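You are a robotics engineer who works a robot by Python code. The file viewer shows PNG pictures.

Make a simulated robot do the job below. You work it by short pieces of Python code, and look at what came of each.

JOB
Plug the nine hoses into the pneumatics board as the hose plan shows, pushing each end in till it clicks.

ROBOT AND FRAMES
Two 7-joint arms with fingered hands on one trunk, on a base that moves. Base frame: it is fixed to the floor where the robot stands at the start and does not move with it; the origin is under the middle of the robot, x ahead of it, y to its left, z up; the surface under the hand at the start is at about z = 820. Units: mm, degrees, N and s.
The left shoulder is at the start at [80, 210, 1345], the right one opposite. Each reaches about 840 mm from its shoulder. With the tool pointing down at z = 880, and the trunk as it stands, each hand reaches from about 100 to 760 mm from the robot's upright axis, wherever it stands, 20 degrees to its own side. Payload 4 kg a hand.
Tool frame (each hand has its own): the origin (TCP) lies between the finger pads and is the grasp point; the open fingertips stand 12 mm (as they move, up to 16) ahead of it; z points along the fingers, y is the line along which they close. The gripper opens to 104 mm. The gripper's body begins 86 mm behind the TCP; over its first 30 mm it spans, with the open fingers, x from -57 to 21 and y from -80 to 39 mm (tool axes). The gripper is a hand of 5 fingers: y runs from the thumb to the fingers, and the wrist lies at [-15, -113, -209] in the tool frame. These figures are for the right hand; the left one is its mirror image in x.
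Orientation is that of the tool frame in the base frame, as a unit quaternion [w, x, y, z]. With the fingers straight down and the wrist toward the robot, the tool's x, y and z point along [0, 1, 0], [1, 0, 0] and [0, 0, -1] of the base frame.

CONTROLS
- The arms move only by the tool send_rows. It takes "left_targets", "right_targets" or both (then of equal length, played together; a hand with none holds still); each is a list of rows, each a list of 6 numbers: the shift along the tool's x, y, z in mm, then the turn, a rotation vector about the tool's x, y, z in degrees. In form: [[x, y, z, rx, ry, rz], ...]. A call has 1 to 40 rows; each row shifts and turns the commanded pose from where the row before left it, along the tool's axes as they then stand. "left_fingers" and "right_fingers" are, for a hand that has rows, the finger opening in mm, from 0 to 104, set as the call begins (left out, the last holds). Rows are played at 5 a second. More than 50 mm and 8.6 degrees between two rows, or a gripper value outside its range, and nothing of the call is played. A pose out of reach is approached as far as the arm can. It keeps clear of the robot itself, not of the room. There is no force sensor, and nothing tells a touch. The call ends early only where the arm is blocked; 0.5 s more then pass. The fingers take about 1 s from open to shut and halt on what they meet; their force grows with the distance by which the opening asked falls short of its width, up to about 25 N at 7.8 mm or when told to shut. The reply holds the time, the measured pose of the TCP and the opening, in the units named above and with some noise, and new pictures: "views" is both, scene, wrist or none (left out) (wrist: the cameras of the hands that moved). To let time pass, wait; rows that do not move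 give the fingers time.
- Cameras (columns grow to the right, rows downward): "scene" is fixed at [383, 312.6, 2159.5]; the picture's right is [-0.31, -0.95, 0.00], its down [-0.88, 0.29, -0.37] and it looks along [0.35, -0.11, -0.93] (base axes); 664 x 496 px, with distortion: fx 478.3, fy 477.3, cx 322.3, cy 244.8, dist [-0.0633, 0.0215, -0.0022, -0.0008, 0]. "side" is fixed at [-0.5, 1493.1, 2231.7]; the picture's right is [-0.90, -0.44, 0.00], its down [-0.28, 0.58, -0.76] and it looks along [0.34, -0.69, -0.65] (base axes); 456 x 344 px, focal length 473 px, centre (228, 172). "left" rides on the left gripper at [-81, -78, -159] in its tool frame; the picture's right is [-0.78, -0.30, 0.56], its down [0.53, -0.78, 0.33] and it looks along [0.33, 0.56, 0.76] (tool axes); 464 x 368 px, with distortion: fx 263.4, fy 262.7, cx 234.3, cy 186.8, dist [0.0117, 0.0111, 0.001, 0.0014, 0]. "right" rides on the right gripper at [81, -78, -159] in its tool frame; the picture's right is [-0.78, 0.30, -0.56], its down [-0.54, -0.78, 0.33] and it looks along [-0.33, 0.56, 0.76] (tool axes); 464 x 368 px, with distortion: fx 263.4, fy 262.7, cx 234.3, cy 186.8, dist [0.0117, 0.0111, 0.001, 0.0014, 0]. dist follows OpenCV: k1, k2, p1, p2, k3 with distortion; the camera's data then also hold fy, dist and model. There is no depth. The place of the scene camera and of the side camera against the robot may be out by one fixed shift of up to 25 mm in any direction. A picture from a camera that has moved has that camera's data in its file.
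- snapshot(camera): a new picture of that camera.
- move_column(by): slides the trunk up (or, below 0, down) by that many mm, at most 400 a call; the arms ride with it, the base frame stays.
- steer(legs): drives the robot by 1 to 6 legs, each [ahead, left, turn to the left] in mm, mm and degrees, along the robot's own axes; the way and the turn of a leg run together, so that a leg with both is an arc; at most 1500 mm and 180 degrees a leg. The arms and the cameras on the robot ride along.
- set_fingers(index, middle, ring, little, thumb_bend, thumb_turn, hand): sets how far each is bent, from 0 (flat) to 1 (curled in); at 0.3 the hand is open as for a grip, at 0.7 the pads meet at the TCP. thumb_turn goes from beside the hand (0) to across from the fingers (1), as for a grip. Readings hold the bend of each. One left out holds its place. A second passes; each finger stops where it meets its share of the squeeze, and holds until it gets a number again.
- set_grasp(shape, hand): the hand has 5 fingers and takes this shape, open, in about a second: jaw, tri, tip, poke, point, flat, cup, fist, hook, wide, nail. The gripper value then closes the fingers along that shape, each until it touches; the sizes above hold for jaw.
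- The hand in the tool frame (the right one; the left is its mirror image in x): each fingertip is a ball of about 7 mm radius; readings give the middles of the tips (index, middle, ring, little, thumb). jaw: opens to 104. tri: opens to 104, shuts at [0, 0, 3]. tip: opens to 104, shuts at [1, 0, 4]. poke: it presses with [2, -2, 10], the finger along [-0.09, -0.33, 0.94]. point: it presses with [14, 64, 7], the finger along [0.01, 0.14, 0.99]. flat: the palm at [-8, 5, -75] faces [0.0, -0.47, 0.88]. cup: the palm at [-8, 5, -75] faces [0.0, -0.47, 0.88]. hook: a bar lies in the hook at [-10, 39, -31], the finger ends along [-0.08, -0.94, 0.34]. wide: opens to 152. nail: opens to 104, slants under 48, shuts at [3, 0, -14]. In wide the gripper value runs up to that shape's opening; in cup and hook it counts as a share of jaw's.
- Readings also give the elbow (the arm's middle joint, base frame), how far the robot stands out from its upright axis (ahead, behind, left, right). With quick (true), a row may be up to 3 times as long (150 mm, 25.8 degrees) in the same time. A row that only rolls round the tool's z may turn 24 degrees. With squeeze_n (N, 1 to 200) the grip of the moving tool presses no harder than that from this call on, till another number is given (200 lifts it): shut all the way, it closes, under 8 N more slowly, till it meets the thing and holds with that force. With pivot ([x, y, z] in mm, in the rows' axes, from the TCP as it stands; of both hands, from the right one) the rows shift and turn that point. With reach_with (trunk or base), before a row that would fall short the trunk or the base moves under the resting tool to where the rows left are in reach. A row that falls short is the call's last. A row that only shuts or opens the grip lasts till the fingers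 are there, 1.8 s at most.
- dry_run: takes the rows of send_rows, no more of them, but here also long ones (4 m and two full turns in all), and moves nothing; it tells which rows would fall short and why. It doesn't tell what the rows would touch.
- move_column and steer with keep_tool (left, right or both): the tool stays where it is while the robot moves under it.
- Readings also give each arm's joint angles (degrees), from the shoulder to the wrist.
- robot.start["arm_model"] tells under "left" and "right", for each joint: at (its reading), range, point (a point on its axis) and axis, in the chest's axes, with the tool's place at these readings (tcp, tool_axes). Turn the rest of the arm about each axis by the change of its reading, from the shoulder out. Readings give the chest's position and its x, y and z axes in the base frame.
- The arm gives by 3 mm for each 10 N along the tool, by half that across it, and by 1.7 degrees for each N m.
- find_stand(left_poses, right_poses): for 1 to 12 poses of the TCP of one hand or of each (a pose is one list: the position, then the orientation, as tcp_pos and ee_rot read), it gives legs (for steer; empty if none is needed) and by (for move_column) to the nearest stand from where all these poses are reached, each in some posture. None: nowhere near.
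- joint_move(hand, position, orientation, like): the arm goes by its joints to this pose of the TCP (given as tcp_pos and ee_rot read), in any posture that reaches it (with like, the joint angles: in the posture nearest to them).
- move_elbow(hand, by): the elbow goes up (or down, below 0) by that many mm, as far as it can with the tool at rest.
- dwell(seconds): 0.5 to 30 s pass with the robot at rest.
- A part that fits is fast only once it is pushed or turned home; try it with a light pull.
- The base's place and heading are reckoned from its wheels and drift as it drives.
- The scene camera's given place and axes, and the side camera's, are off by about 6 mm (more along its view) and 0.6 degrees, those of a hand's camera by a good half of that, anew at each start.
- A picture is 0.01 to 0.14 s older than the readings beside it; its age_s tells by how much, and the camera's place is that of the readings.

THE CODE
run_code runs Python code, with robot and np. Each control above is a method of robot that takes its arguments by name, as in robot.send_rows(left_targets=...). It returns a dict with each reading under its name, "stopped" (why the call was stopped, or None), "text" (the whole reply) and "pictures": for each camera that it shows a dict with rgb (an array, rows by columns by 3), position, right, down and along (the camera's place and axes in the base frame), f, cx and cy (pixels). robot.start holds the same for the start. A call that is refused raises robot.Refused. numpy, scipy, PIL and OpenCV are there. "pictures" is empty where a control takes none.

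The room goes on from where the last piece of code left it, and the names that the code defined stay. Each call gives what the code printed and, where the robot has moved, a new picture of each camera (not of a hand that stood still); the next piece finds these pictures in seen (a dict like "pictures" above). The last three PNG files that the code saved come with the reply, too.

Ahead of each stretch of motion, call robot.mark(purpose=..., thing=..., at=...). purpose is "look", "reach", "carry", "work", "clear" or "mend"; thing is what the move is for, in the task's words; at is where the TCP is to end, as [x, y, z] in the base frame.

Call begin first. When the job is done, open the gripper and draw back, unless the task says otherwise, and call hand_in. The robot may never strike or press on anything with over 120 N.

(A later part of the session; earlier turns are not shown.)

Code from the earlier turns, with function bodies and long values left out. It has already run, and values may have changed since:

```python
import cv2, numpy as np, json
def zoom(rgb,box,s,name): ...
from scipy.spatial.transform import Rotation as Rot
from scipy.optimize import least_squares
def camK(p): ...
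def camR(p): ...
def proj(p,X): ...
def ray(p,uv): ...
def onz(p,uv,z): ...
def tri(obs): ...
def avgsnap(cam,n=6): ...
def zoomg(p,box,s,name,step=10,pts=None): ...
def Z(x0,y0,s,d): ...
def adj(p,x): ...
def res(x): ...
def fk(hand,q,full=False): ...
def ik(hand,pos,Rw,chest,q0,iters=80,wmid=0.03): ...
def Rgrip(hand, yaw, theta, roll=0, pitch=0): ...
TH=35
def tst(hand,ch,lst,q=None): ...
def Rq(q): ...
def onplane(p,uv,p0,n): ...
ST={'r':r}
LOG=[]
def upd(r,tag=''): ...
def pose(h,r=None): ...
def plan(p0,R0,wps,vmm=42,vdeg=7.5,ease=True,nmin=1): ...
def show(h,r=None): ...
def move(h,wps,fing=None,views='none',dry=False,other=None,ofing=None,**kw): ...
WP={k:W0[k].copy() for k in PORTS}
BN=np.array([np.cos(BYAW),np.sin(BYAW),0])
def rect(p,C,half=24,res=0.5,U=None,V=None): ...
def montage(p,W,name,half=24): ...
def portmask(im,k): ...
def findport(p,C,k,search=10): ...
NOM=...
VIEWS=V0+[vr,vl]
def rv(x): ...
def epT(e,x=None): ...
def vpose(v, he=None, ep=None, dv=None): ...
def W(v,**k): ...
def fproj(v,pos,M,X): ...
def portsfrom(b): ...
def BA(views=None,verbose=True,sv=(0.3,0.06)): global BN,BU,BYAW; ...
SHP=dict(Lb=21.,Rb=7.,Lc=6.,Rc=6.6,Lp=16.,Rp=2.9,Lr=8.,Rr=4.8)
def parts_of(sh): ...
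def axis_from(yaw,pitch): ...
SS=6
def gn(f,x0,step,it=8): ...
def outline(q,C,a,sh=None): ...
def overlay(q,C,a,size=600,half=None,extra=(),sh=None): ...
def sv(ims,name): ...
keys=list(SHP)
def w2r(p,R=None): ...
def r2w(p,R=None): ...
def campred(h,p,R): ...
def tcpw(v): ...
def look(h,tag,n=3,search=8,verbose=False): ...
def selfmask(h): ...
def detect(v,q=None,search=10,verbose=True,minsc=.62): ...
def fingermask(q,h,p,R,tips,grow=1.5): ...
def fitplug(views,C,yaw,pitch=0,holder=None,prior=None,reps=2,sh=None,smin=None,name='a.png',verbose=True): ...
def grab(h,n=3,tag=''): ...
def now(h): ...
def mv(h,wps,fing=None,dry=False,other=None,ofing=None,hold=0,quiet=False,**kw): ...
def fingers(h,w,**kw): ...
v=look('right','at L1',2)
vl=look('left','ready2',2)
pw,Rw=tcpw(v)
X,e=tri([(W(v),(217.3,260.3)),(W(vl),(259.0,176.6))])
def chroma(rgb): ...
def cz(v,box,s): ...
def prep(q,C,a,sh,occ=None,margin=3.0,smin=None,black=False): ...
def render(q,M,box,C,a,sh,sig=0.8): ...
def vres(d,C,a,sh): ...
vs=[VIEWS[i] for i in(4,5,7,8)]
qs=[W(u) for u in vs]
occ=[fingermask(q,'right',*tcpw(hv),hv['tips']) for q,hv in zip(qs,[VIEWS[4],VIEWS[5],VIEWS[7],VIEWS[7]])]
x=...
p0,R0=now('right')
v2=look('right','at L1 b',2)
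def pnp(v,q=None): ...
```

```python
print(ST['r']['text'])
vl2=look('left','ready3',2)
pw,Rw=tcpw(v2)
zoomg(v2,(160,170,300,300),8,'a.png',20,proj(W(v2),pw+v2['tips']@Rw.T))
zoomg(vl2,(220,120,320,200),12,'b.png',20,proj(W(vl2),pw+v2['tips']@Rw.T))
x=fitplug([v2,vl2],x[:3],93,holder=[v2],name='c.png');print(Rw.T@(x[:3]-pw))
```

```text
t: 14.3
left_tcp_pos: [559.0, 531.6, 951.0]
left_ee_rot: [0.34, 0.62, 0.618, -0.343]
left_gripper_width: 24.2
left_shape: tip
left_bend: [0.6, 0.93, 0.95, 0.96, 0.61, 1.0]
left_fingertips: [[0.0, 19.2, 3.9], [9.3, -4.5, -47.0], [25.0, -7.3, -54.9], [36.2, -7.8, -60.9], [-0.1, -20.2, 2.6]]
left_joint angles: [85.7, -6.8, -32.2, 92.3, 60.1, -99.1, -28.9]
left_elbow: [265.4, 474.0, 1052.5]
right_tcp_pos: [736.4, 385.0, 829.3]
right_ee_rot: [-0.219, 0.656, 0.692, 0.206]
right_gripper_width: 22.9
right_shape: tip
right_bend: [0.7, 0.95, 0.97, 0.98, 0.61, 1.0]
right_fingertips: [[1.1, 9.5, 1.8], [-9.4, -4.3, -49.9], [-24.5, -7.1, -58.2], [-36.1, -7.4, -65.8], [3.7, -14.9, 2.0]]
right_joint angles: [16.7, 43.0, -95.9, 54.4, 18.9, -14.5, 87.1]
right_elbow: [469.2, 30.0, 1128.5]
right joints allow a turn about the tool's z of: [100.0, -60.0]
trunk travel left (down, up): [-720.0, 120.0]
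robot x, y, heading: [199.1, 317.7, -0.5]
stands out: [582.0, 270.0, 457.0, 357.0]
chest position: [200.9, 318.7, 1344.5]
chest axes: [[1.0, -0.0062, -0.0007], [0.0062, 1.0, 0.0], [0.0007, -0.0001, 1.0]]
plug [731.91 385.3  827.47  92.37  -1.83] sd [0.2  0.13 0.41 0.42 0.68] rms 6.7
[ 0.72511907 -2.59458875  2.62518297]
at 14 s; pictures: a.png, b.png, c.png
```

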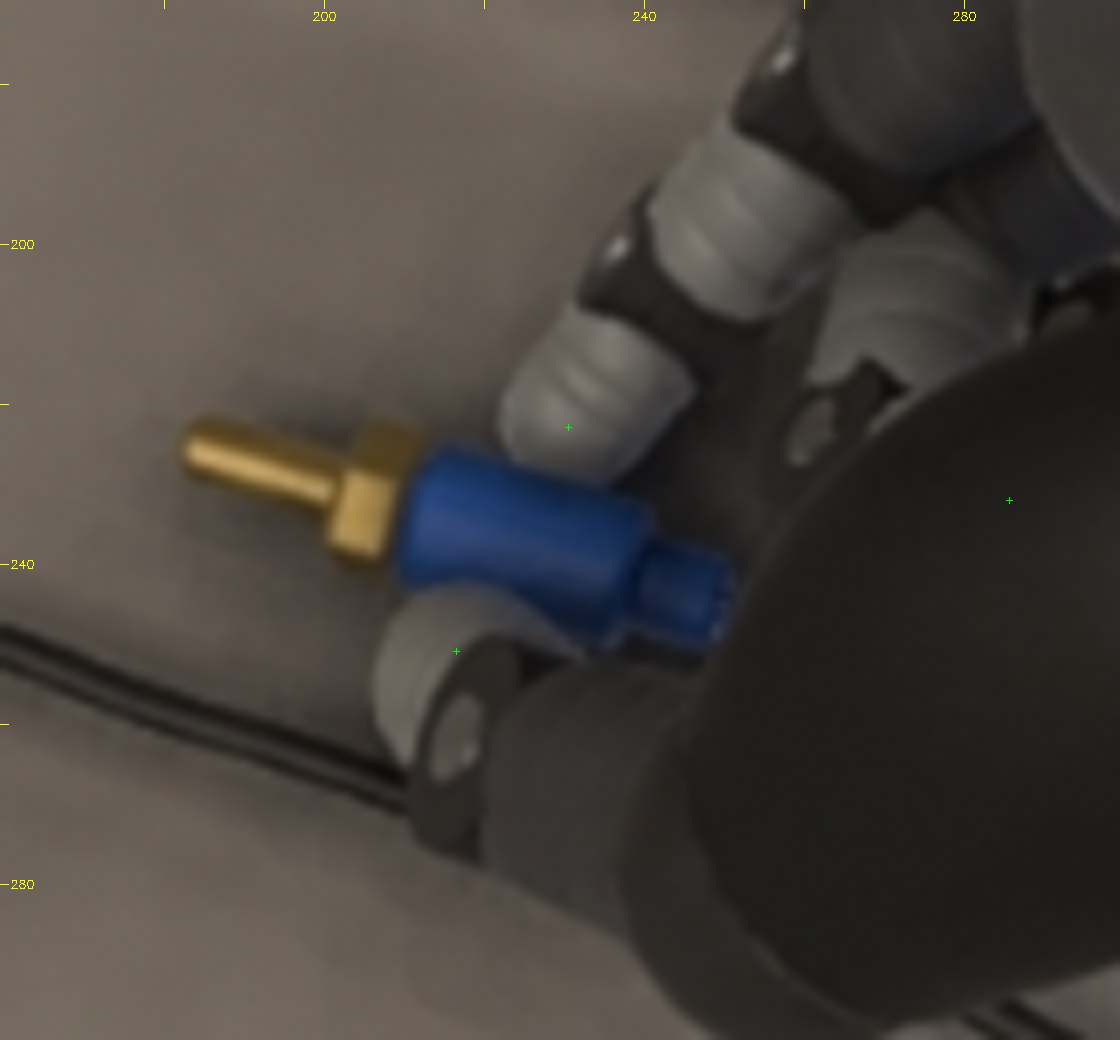

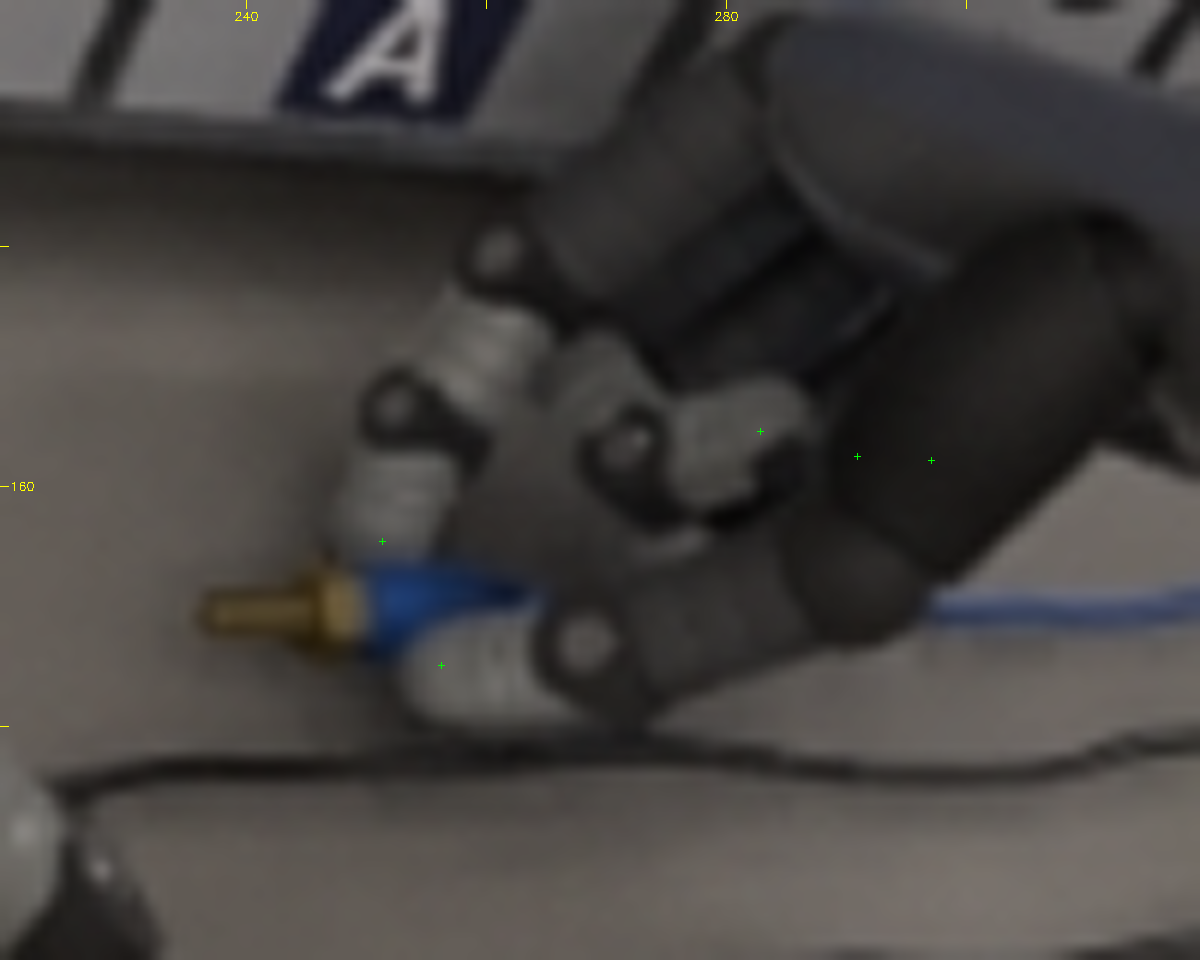

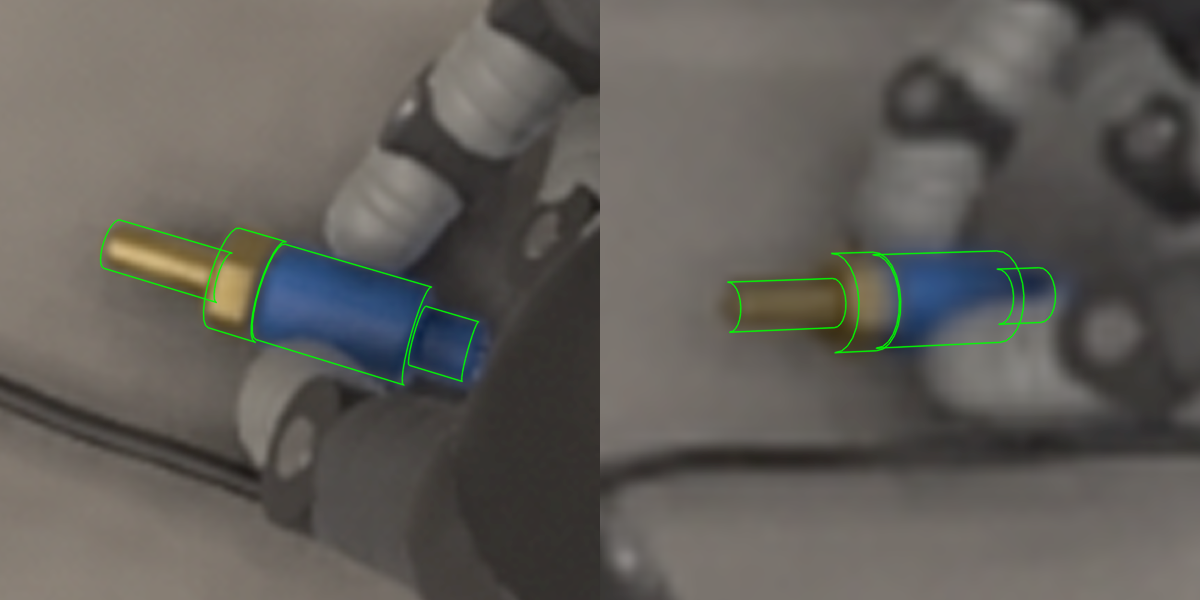

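```python
p0,R0=now('right')
r=mv('right',[(p0+[0,0,2],R0)],fing=0,hold=2)
print(ST['r']['right_fingertips'],ST['r']['right_bend'])
robot.mark(purpose="carry",thing="blue hose, left end, to valve B +",at=list(w2r(WP['B+']-17*BN)))
r=mv('right',[(p0+[-8,0,35],R0)],vmm=12)
print(ST['r']['right_fingertips'],ST['r']['right_bend'])
v=look('right','lifted',2);vl=look('left','ready4',2)
pw,Rw=tcpw(v)
zoomg(v,(160,170,300,300),8,'a.png',20)
zoomg(vl,(220,100,340,200),10,'b.png',20)
```

```text
1 rows err [ 2.1  0.2 -0.3] [-0.09 -0.15 -0.12]
right t 15.3 pos [737.9 384.5 830.9] w 14.6 tips [2.2, 9.4, 1.6] [2.4, -13.1, 1.4] q [ 17.  43. -96.  55.  18. -15.  87.] el [ 470.   28. 1126.]
[[2.2, 9.4, 1.6], [-7.9, -1.7, -58.0], [-24.8, -5.4, -64.4], [-36.9, -6.7, -70.3], [2.4, -13.1, 1.4]] [0.7, 1.0, 1.0, 1.0, 0.63, 1.0]
5 rows err [-0.   1.2 -1.2] [0.05 0.27 0.18]
right t 16.9 pos [727.8 385.5 863. ] w 13.8 tips [2.2, 6.4, 0.4] [1.1, -7.8, 0.1] q [  22.   46. -100.   65.   19.  -21.   89.] el [ 472.    4. 1136.]
[[2.2, 6.4, 0.4], [-8.2, -1.9, -59.0], [-24.6, -4.3, -66.1], [-36.6, -5.4, -71.5], [1.1, -7.8, 0.1]] [0.71, 1.0, 1.0, 1.0, 0.65, 1.0]
at 17 s; pictures: scene, right, side, a.png, b.png
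```

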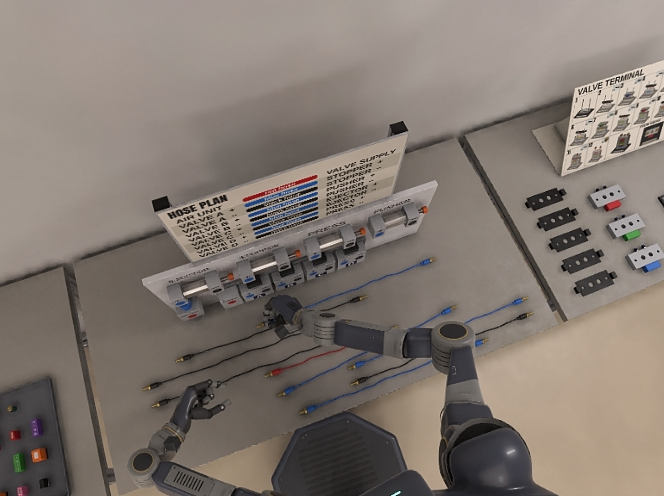

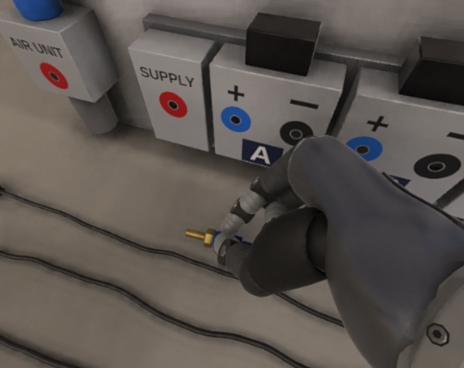

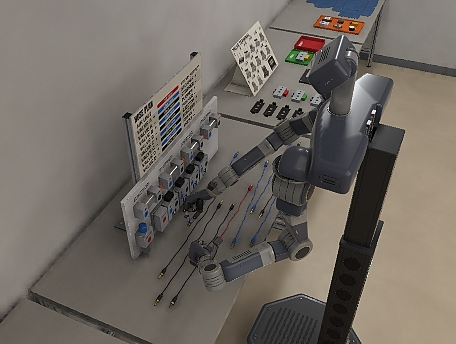

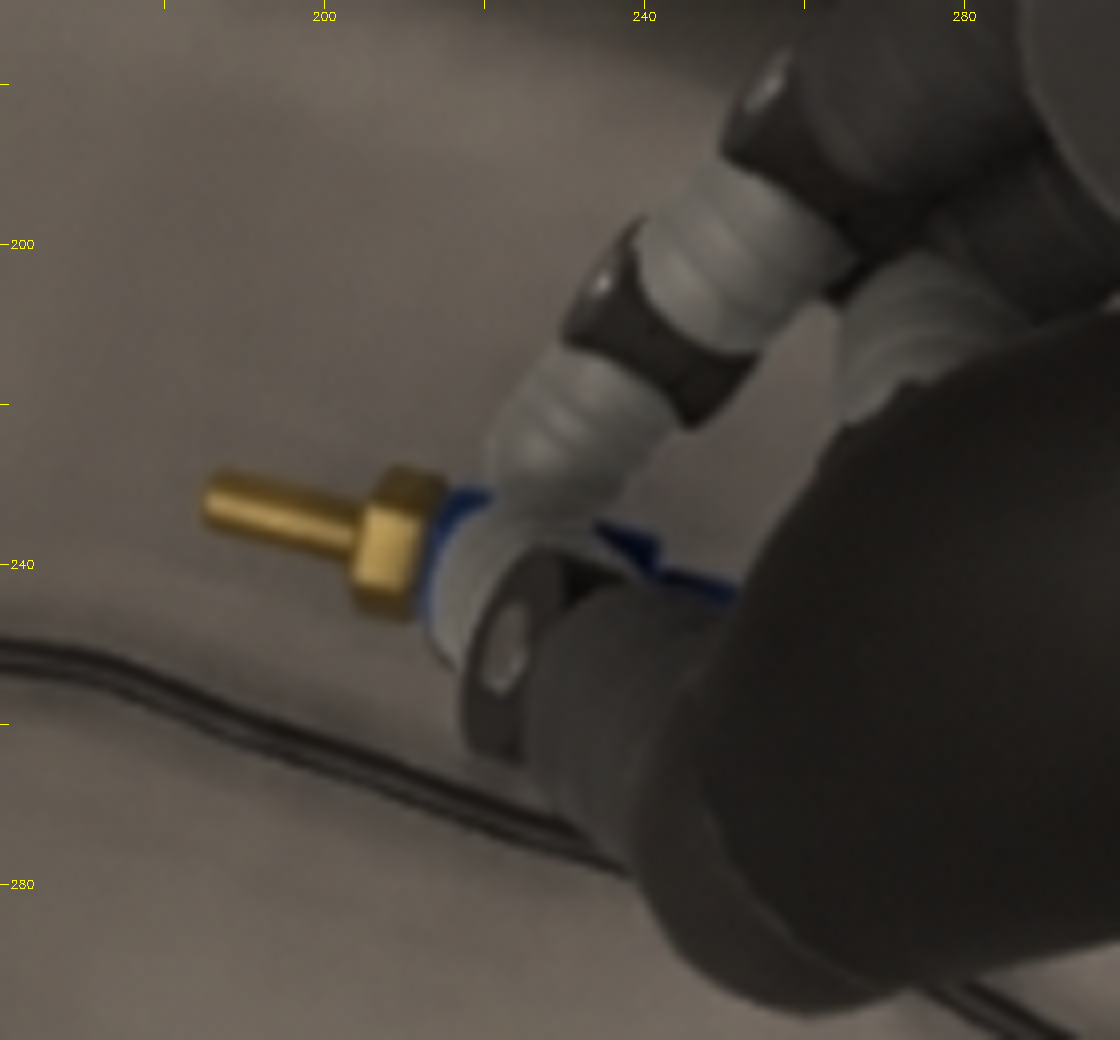

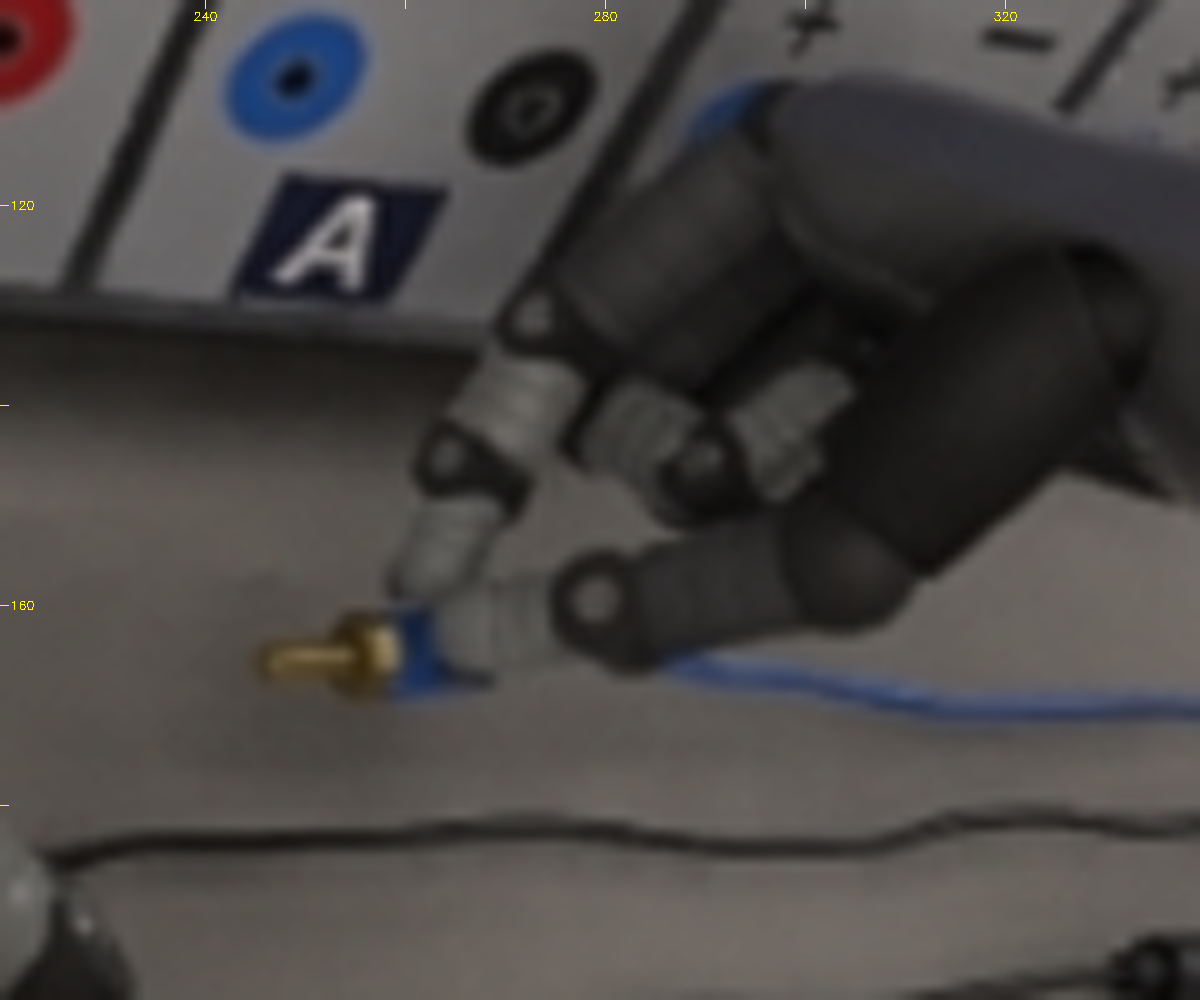

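```python
pw,Rw=tcpw(v)
X,e=tri([(W(v),(185.8,231.8)),(W(vl),(246.3,165.8))]);print(X,e,Rw.T@(X-pw))
X2,e=tri([(W(v),(208.8,237.3)),(W(vl),(256.3,164.8))]);print(X2,e,Rw.T@(X2-pw))
a=(X-X2)/np.linalg.norm(X-X2)
x=fitplug([v,vl],X-32*axis_from(92,0),92,holder=[v],name='c.png',smin=6);print(Rw.T@(x[:3]-pw),Rw.T@axis_from(*x[3:]))
for tag,l in LOG[-6:]: print(tag,l['t'],l['right_gripper_width'],l['right_bend'],l['right_fingertips'][0],l['right_fingertips'][4])
```

```text
[719.55442    417.27821982 852.54309421] [array([-0. , -0.6]), array([0.1, 0.3])] [21.89109016 -3.07948916 28.52042607]
[721.55641755 398.67192828 853.35894612] [array([-0. , -0.7]), array([0.2, 0.3])] [ 7.03182015 -2.16498415 17.15233612]
plug [723.74 384.86 850.54  96.95   1.55] sd [0.23 0.14 0.39 0.62 0.96] rms 7.2
[-5.98607845 -0.78074469 11.49940694] [ 0.83350196 -0.06327348  0.54888154]
move right 8.3 31.9 [0.57, 0.93, 0.95, 0.97, 0.57, 1.0] [0.4, 23.3, 4.3] [0.1, -24.5, 2.9]
move right 12.1 22.7 [0.6, 0.93, 0.95, 0.96, 0.62, 1.0] [-0.1, 18.3, 4.5] [-1.0, -20.7, 3.2]
move right 13.6 24.5 [0.61, 0.93, 0.95, 0.96, 0.6, 1.0] [-0.1, 18.3, 4.5] [0.3, -19.7, 3.1]
move right 14.3 22.9 [0.7, 0.95, 0.97, 0.98, 0.61, 1.0] [1.1, 9.5, 1.8] [3.7, -14.9, 2.0]
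move right 15.3 14.6 [0.7, 1.0, 1.0, 1.0, 0.63, 1.0] [2.2, 9.4, 1.6] [2.4, -13.1, 1.4]
move right 16.9 13.8 [0.71, 1.0, 1.0, 1.0, 0.65, 1.0] [2.2, 6.4, 0.4] [1.1, -7.8, 0.1]
at 17 s; pictures: c.png
```

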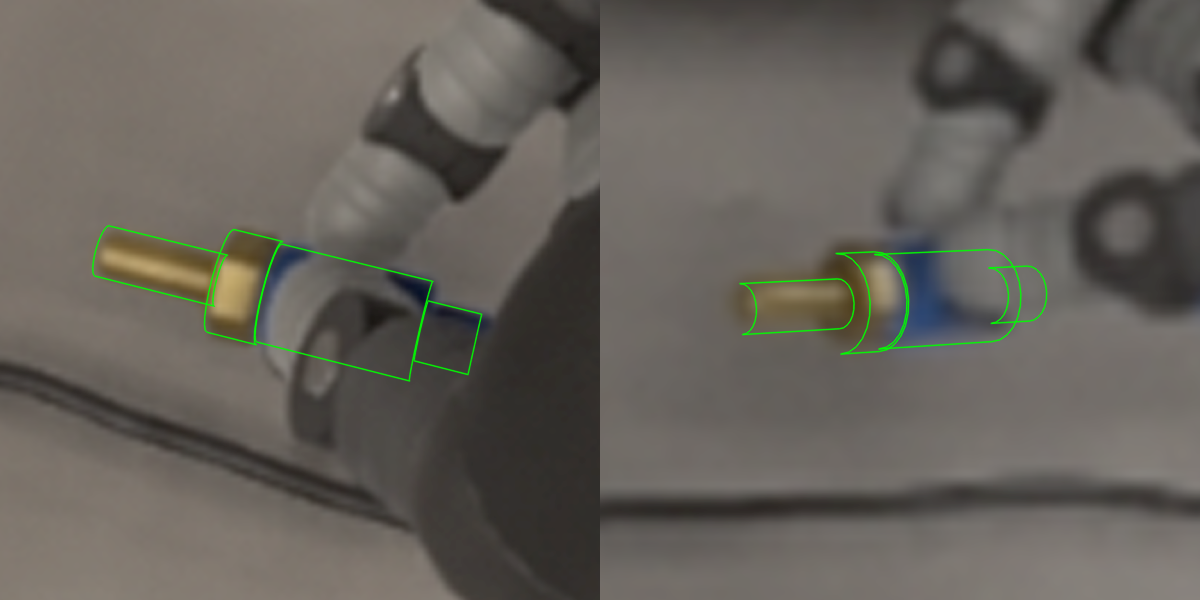

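```python
robot.mark(purpose="mend",thing="blue hose, left end: grip anew",at=[738,385,831])
p0,R0=now('right')
r=mv('right',[(p0+[9,0,-22],rv([0,0,-3])@R0)],vmm=12)
print(ST['r']['right_fingertips'])
r=fingers('right',25)
v=look('right','released',2);vl=look('left','ready5',2)
x=fitplug([v,vl],[733,385,827.5],93,holder=[v],name='c.png',reps=3);print(now('right')[0],ST['r']['right_fingertips'],ST['r']['right_bend'])
```

```text
2 rows err [ 0.2  1.1 -1.2] [0.07 0.26 0.19]
right t 17.9 pos [735.1 385.3 840.2] w 13.8 tips [2.2, 6.4, 0.4] [1.1, -7.8, 0.1] q [ 18.  42. -94.  59.  14. -20.  91.] el [ 464.   28. 1125.]
[[2.2, 6.4, 0.4], [-8.2, -1.9, -59.0], [-24.6, -4.3, -66.1], [-36.6, -5.4, -71.5], [1.1, -7.8, 0.1]]
right t 19.0 pos [735.1 385.3 840.3] w 24.1 tips [-0.1, 20.2, 4.5] [-0.7, -20.5, 3.4] q [ 18.  42. -94.  59.  14. -20.  91.] el [ 464.   28. 1125.]
plug [731.71 386.17 826.68  93.99  -1.3 ] sd [0.09 0.06 0.19 0.29 0.55] rms 8.0
[733.40216299 384.60643982 840.50553063] [[-0.1, 20.2, 4.5], [-9.6, -3.2, -47.3], [-24.7, -5.6, -56.6], [-37.1, -8.8, -62.0], [-0.7, -20.5, 3.4]] [0.6, 0.93, 0.96, 0.97, 0.61, 1.0]
at 19 s; pictures: scene, right, side, c.png
```

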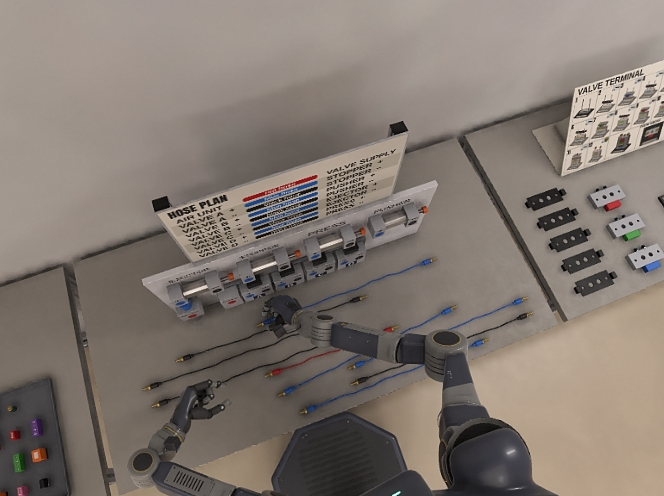

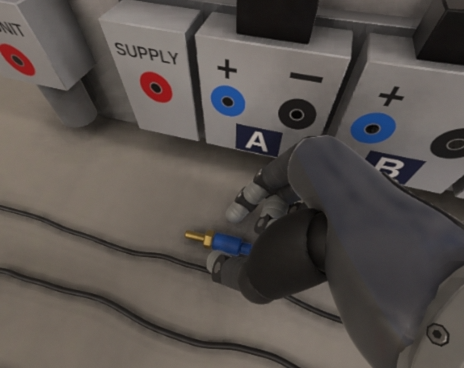

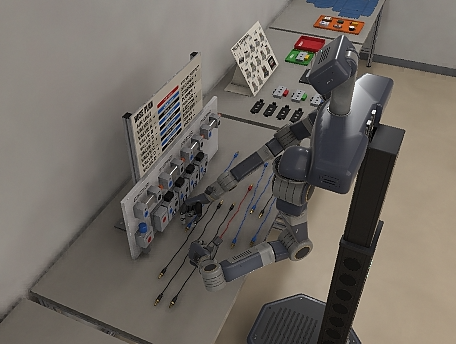

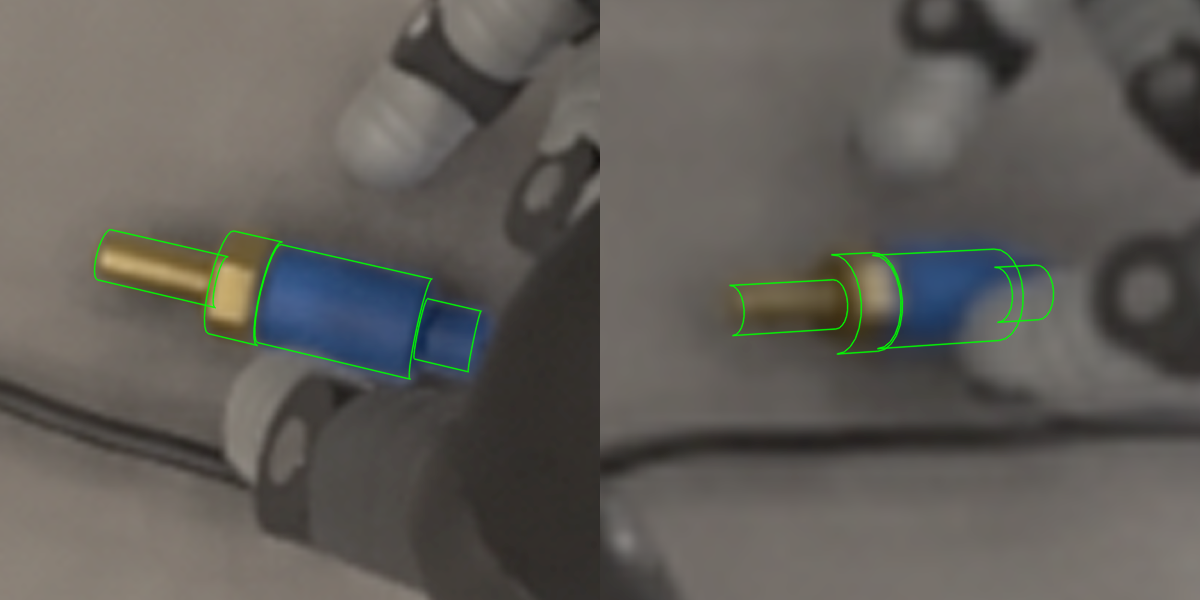

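```python
Rg=Rgrip('right',94,TH);C=x[:3].copy()
g=C-Rg@np.array([-0.4,-0.3,3.9]);g[2]=831.0
r=mv('right',[(g,Rg)],vmm=6)
r=fingers('right',0,squeeze_n=6)
print(ST['r']['right_fingertips'],ST['r']['right_bend'])
v=look('right','grip2',2);vl=look('left','ready6',2)
def inhand(v,vl,x0,smin=2,name='c.png',**k):
    x=fitplug([v,vl] if vl is not None else [v],x0[:3],x0[3],x0[4],holder=[v],name=name,smin=smin,**k);pw,Rw=tcpw(v);a=axis_from(*x[3:])
    c=Rw.T@(x[:3]-pw);at=Rw.T@a;m=(v['tips'][0]+v['tips'][4])/2
    s=1 if v['hand']=='right' else -1
    d=np.array([-s*at[2],0,s*at[0]])
    print('in hand',np.round(c,1),'theta %.1f yaw %.1f'%(np.degrees(np.arctan2(at[2],s*at[0])),np.degrees(np.arcsin(at[1]))),'below tips %.1f ahead %.1f side %.1f sep %.1f'%((c-m)@d,(c-m)@at,(c-m)[1],v['tips'][0][1]-v['tips'][4][1]))
    return x,c,at
x,c,at=inhand(v,vl,x)
```

```text
2 rows err [ 1.8 -0.8  2.3] [ 0.34 -0.19 -0.29]
right t 19.9 pos [735.1 384.4 833.3] w 24.4 tips [-0.1, 20.2, 4.5] [1.6, -19.7, 2.5] q [ 18.  44. -98.  56.  18. -14.  89.] el [ 470.   26. 1128.]
right t 21.4 pos [733.8 385.6 832.7] w 5.9 tips [1.5, 5.1, 3.7] [1.6, -17.6, 4.3] q [ 18.  44. -98.  56.  18. -14.  89.] el [ 474.   23. 1131.]
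[[1.5, 5.1, 3.7], [-9.9, -2.4, -50.5], [-25.6, -7.7, -59.0], [-36.2, -8.6, -64.3], [1.6, -17.6, 4.3]] [0.7, 0.95, 0.98, 0.99, 0.64, 1.0]
plug [725.36 385.87 827.13  97.49   4.03] sd [0.19 0.19 0.35 0.68 1.34] rms 8.0
in hand [-1.4 -6.2  6.2] theta 31.2 yaw -3.6 below tips 3.3 ahead -1.4 side 0.0 sep 22.7
at 21 s; pictures: scene, right, side, c.png
```

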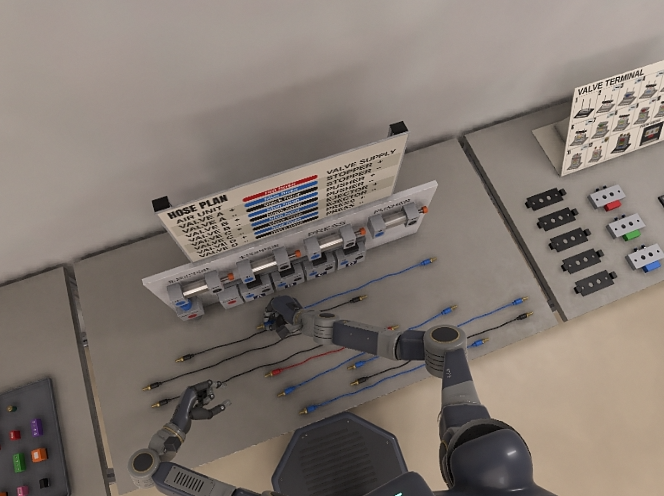

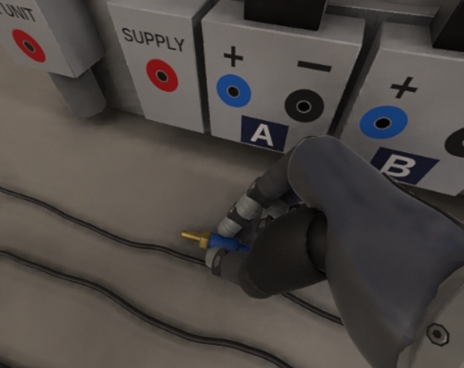

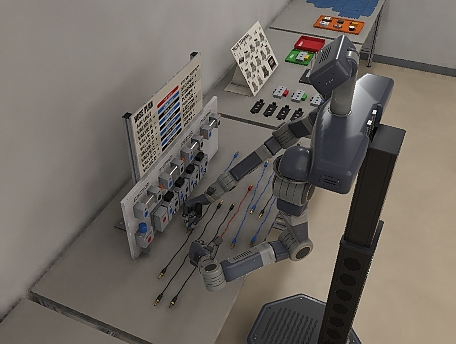

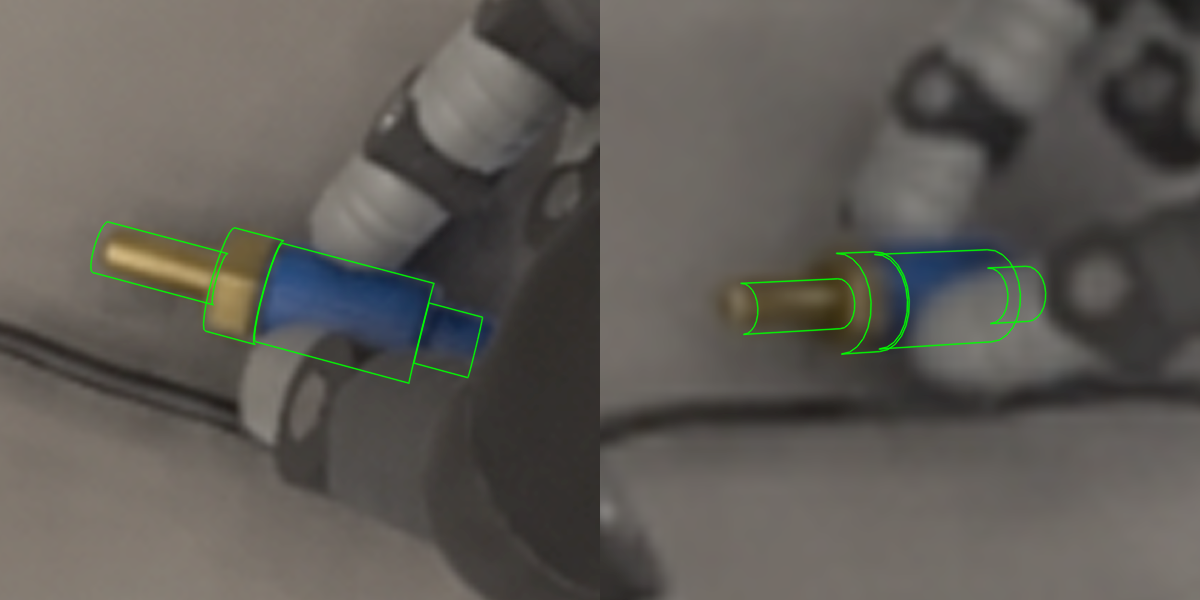

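```python
robot.mark(purpose="carry",thing="blue hose, left end, to valve B +",at=list(w2r(WP['B+']-17*BN)))
p0,R0=now('right');print(p0)
r=mv('right',[(p0+[0,0,30],R0)],vmm=10,ease=False)
print(ST['r']['right_fingertips'],ST['r']['right_bend'])
v=look('right','lift2',2);vl=look('left','ready7',2)
pw,Rw=tcpw(v);x0=np.r_[pw+Rw@c,x[3:]]
x,c,at=inhand(v,vl,x0,reps=3)
```

```text
[731.73333296 383.84810369 832.95657657]
3 rows err [ 0.3  0.1 -3. ] [-0.07  0.04 -0.22]
right t 22.5 pos [733.2 384.9 860. ] w 0.0 tips [1.1, 3.6, 4.2] [-0.5, -8.8, 2.9] q [ 21.  46. -99.  63.  20. -19.  88.] el [ 475.   12. 1138.]
[[1.1, 3.6, 4.2], [-8.9, -3.7, -46.9], [-25.6, -7.4, -56.0], [-37.8, -9.0, -62.2], [-0.5, -8.8, 2.9]] [0.69, 0.93, 0.95, 0.97, 0.7, 1.0]
plug [709.72 392.58 889.18 100.02  54.26] sd [ 2.56  1.93  9.54 27.72 19.31] rms 0.8
in hand [ 24.4 -21.6 -17.6] theta -19.2 yaw -3.5 below tips -12.0 ahead 30.8 side -19.0 sep 12.4
at 22 s; pictures: scene, right, side, c.png
```

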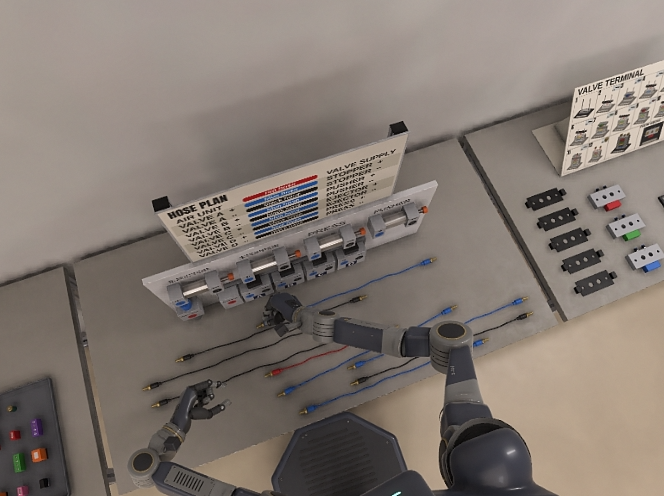

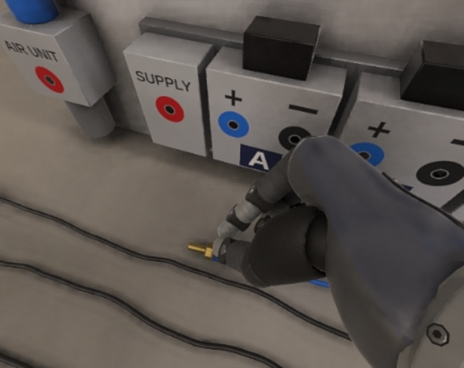

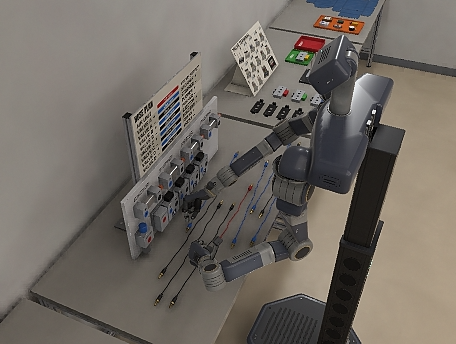

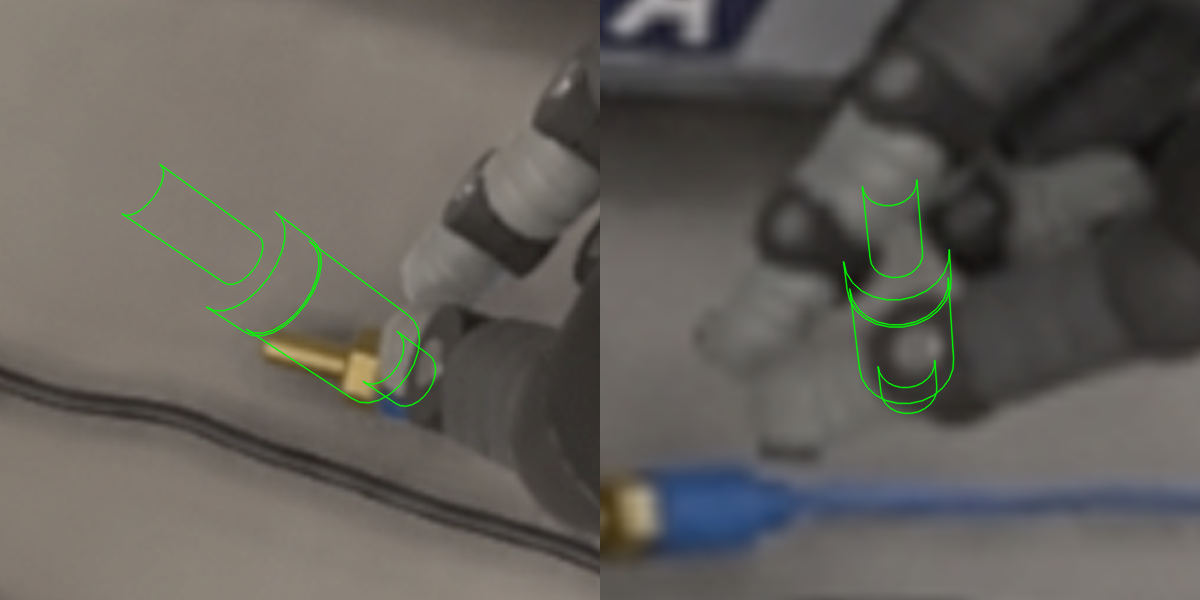

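```python
BA(verbose=False)
v=look('right','empty',5);vl=look('left','ready8',5)
pw,Rw=tcpw(v)
g_=lambda p:dict(p,rgb=np.clip(255*(p['rgb']/255.)**0.7,0,255).astype(np.uint8))
zoomg(g_(v),(160,190,280,300),9,'a.png',10,proj(W(v),pw+v['tips']@Rw.T))
zoomg(g_(vl),(230,125,310,195),15,'b.png',10,proj(W(vl),pw+v['tips']@Rw.T))
x=fitplug([v,vl],[726,386,827.5],96,holder=[v],name='c.png',reps=3)
```

```text
plug [731.66 386.63 825.13 101.83   1.13] sd [0.13 0.11 0.22 0.47 0.8 ] rms 10.9
at 22 s; pictures: a.png, b.png, c.png
```

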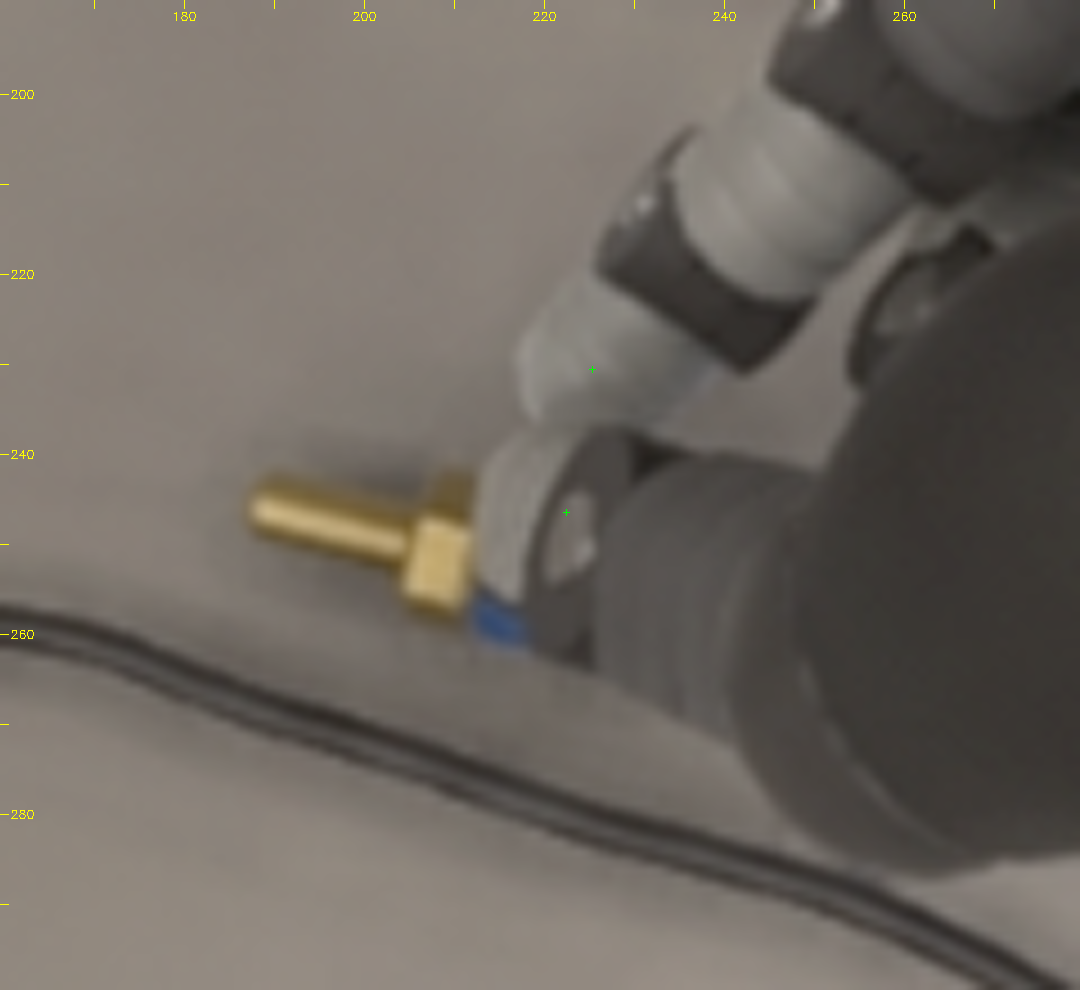

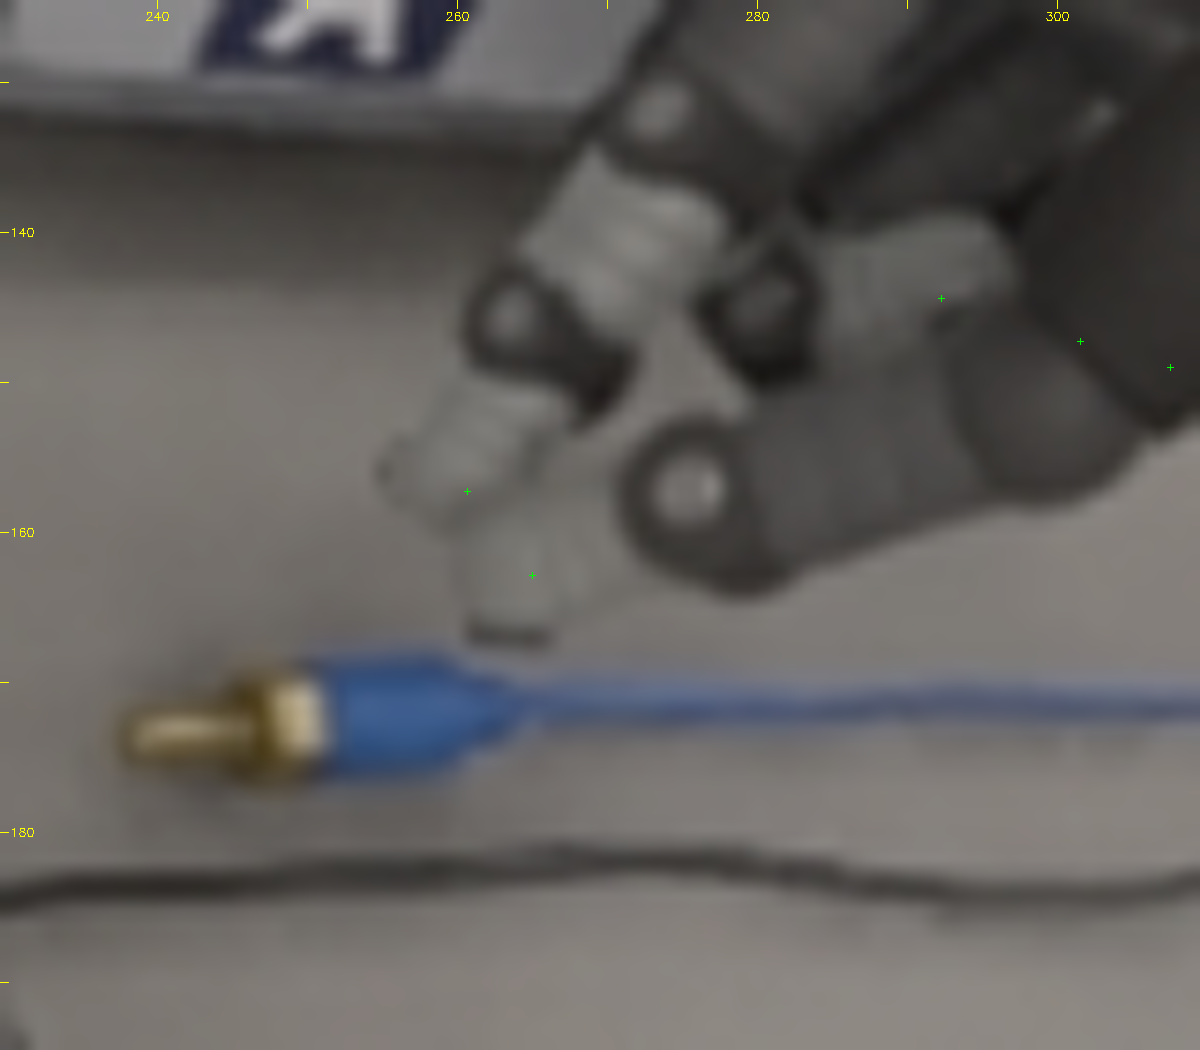

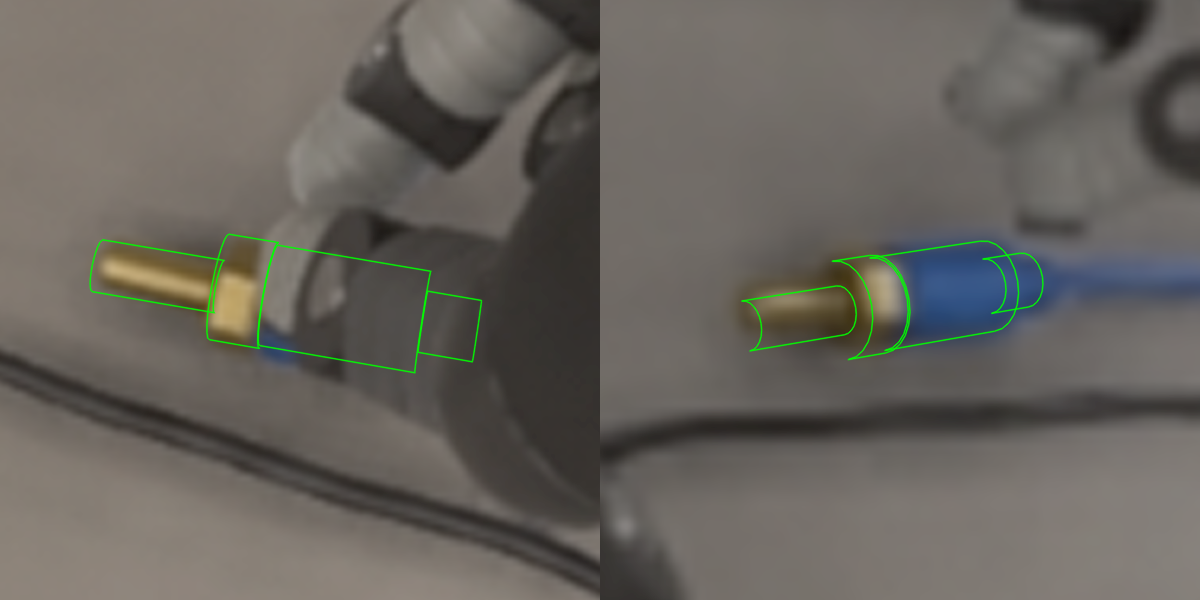

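```python
L=[u for u in VIEWS if u['hand']=='left' and u['tag'].startswith('ready')]
for u in L: print(u['tag'],u['position'],np.round(np.degrees(Rot.from_matrix(camR(u).T@camR(L[0])).as_rotvec()),2),u['tcp'],np.round(u['obs'].get('SUP',[0,0]),2),np.round(u['obs'].get('PR+',[0,0]),2),np.round(u['R'].T@(u['position']-u['tcp']),1))
for u in VIEWS:
    if u['hand']=='right': print(u['tag'],np.round(u['R'].T@(u['position']-u['tcp']),1),np.round(np.degrees(Rot.from_matrix(u['R'].T@camR(u).T@NOM['right'][1]).as_rotvec()),2),len(u['obs']),np.round(u.get('dv',np.zeros(6)),2))
```

```text
ready [ 480.3  622.2 1104.8] [0. 0. 0.] [560.2 532.1 949.8] [219.38 103.06] [385.93  50.45] [ -83.1  -80.7 -158.5]
ready2 [ 480.1  622.5 1105.1] [-0.01 -0.02 -0.01] [560.1 532.4 950.2] [219.4  103.42] [385.59  50.92] [ -83.1  -81.3 -158.1]
ready3 [ 479.2  622.5 1104.5] [ 0.05  0.09 -0.07] [559.  531.6 951. ] [219.18 103.41] [385.09  50.96] [ -81.4  -80.6 -158.3]
ready4 [ 480.8  623.8 1104.5] [-0.06  0.06 -0.06] [560.8 532.1 952. ] [219.38 103.55] [385.65  51.1 ] [ -80.4  -81.5 -158. ]
ready5 [ 480.9  623.8 1104.5] [-0.06  0.06 -0.06] [560.8 532.1 951.9] [219.42 103.55] [385.65  51.12] [ -80.6  -80.9 -158.2]
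ready6 [ 481.2  622.7 1104.1] [ 0.06  0.02 -0.13] [560.3 531.8 952.2] [219.05 103.53] [385.04  51.08] [ -80.2  -80.1 -157.3]
ready7 [ 481.6  623.8 1104. ] [ 0.03 -0.05 -0.01] [560.9 532.1 952. ] [219.33 103.65] [385.46  51.24] [ -79.9  -80.3 -158. ]
ready8 [ 481.6  623.8 1104. ] [ 0.03 -0.05 -0.01] [560.9 532.1 952. ] [219.33 103.65] [385.45  51.25] [ -79.9  -80.3 -158. ]
start [  81.3  -78.4 -160.5] [-0.02 -0.05  0.01] 15 [-0.01 -0.03  0.08 -0.   -0.01 -0.  ]
 [  82.6  -78.1 -159.7] [ 0.03  0.04 -0.01] 11 [ 0.01 -0.07  0.08 -0.02 -0.01 -0.01]
above L1 [  83.1  -78.5 -160.8] [ 0.11 -0.26 -0.11] 7 [-0.37  0.3  -0.64  0.03  0.08  0.02]
over L1 [  83.2  -78.2 -159.6] [0.14 0.05 0.05] 3 [-0.51 -0.21 -0.28 -0.03  0.06  0.04]
at L1 [  81.7  -77.9 -159.6] [ 0.01 -0.09 -0.09] 5 [-0.8  -0.08  0.47  0.03  0.    0.05]
at L1 b [  81.4  -79.  -160.3] [-0.09  0.02  0.07] 4 [ 0.26 -0.1   0.83  0.01 -0.07 -0.02]
lifted [  81.6  -80.7 -160.7] [-0.09 -0.18 -0.12] 4 [ 0.39  0.28 -0.67 -0.03  0.01  0.01]
released [  82.6  -78.6 -160. ] [ 0.03 -0.1  -0.01] 4 [ 0.1  -0.14 -0.09 -0.02  0.   -0.02]
grip2 [  81.4  -79.4 -160.7] [-0.01 -0.03 -0.15] 5 [ 0.34  0.08  0.24  0.04 -0.05 -0.03]
lift2 [  82.6  -78.7 -160.5] [-0.14 -0.02 -0.08] 3 [ 0.25  0.08  0.04 -0.02 -0.03 -0.01]
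empty [  82.6  -78.7 -160.5] [-0.14 -0.02 -0.08] 3 [0. 0. 0. 0. 0. 0.]
at 22 s; pictures: none, as the robot has not moved
```

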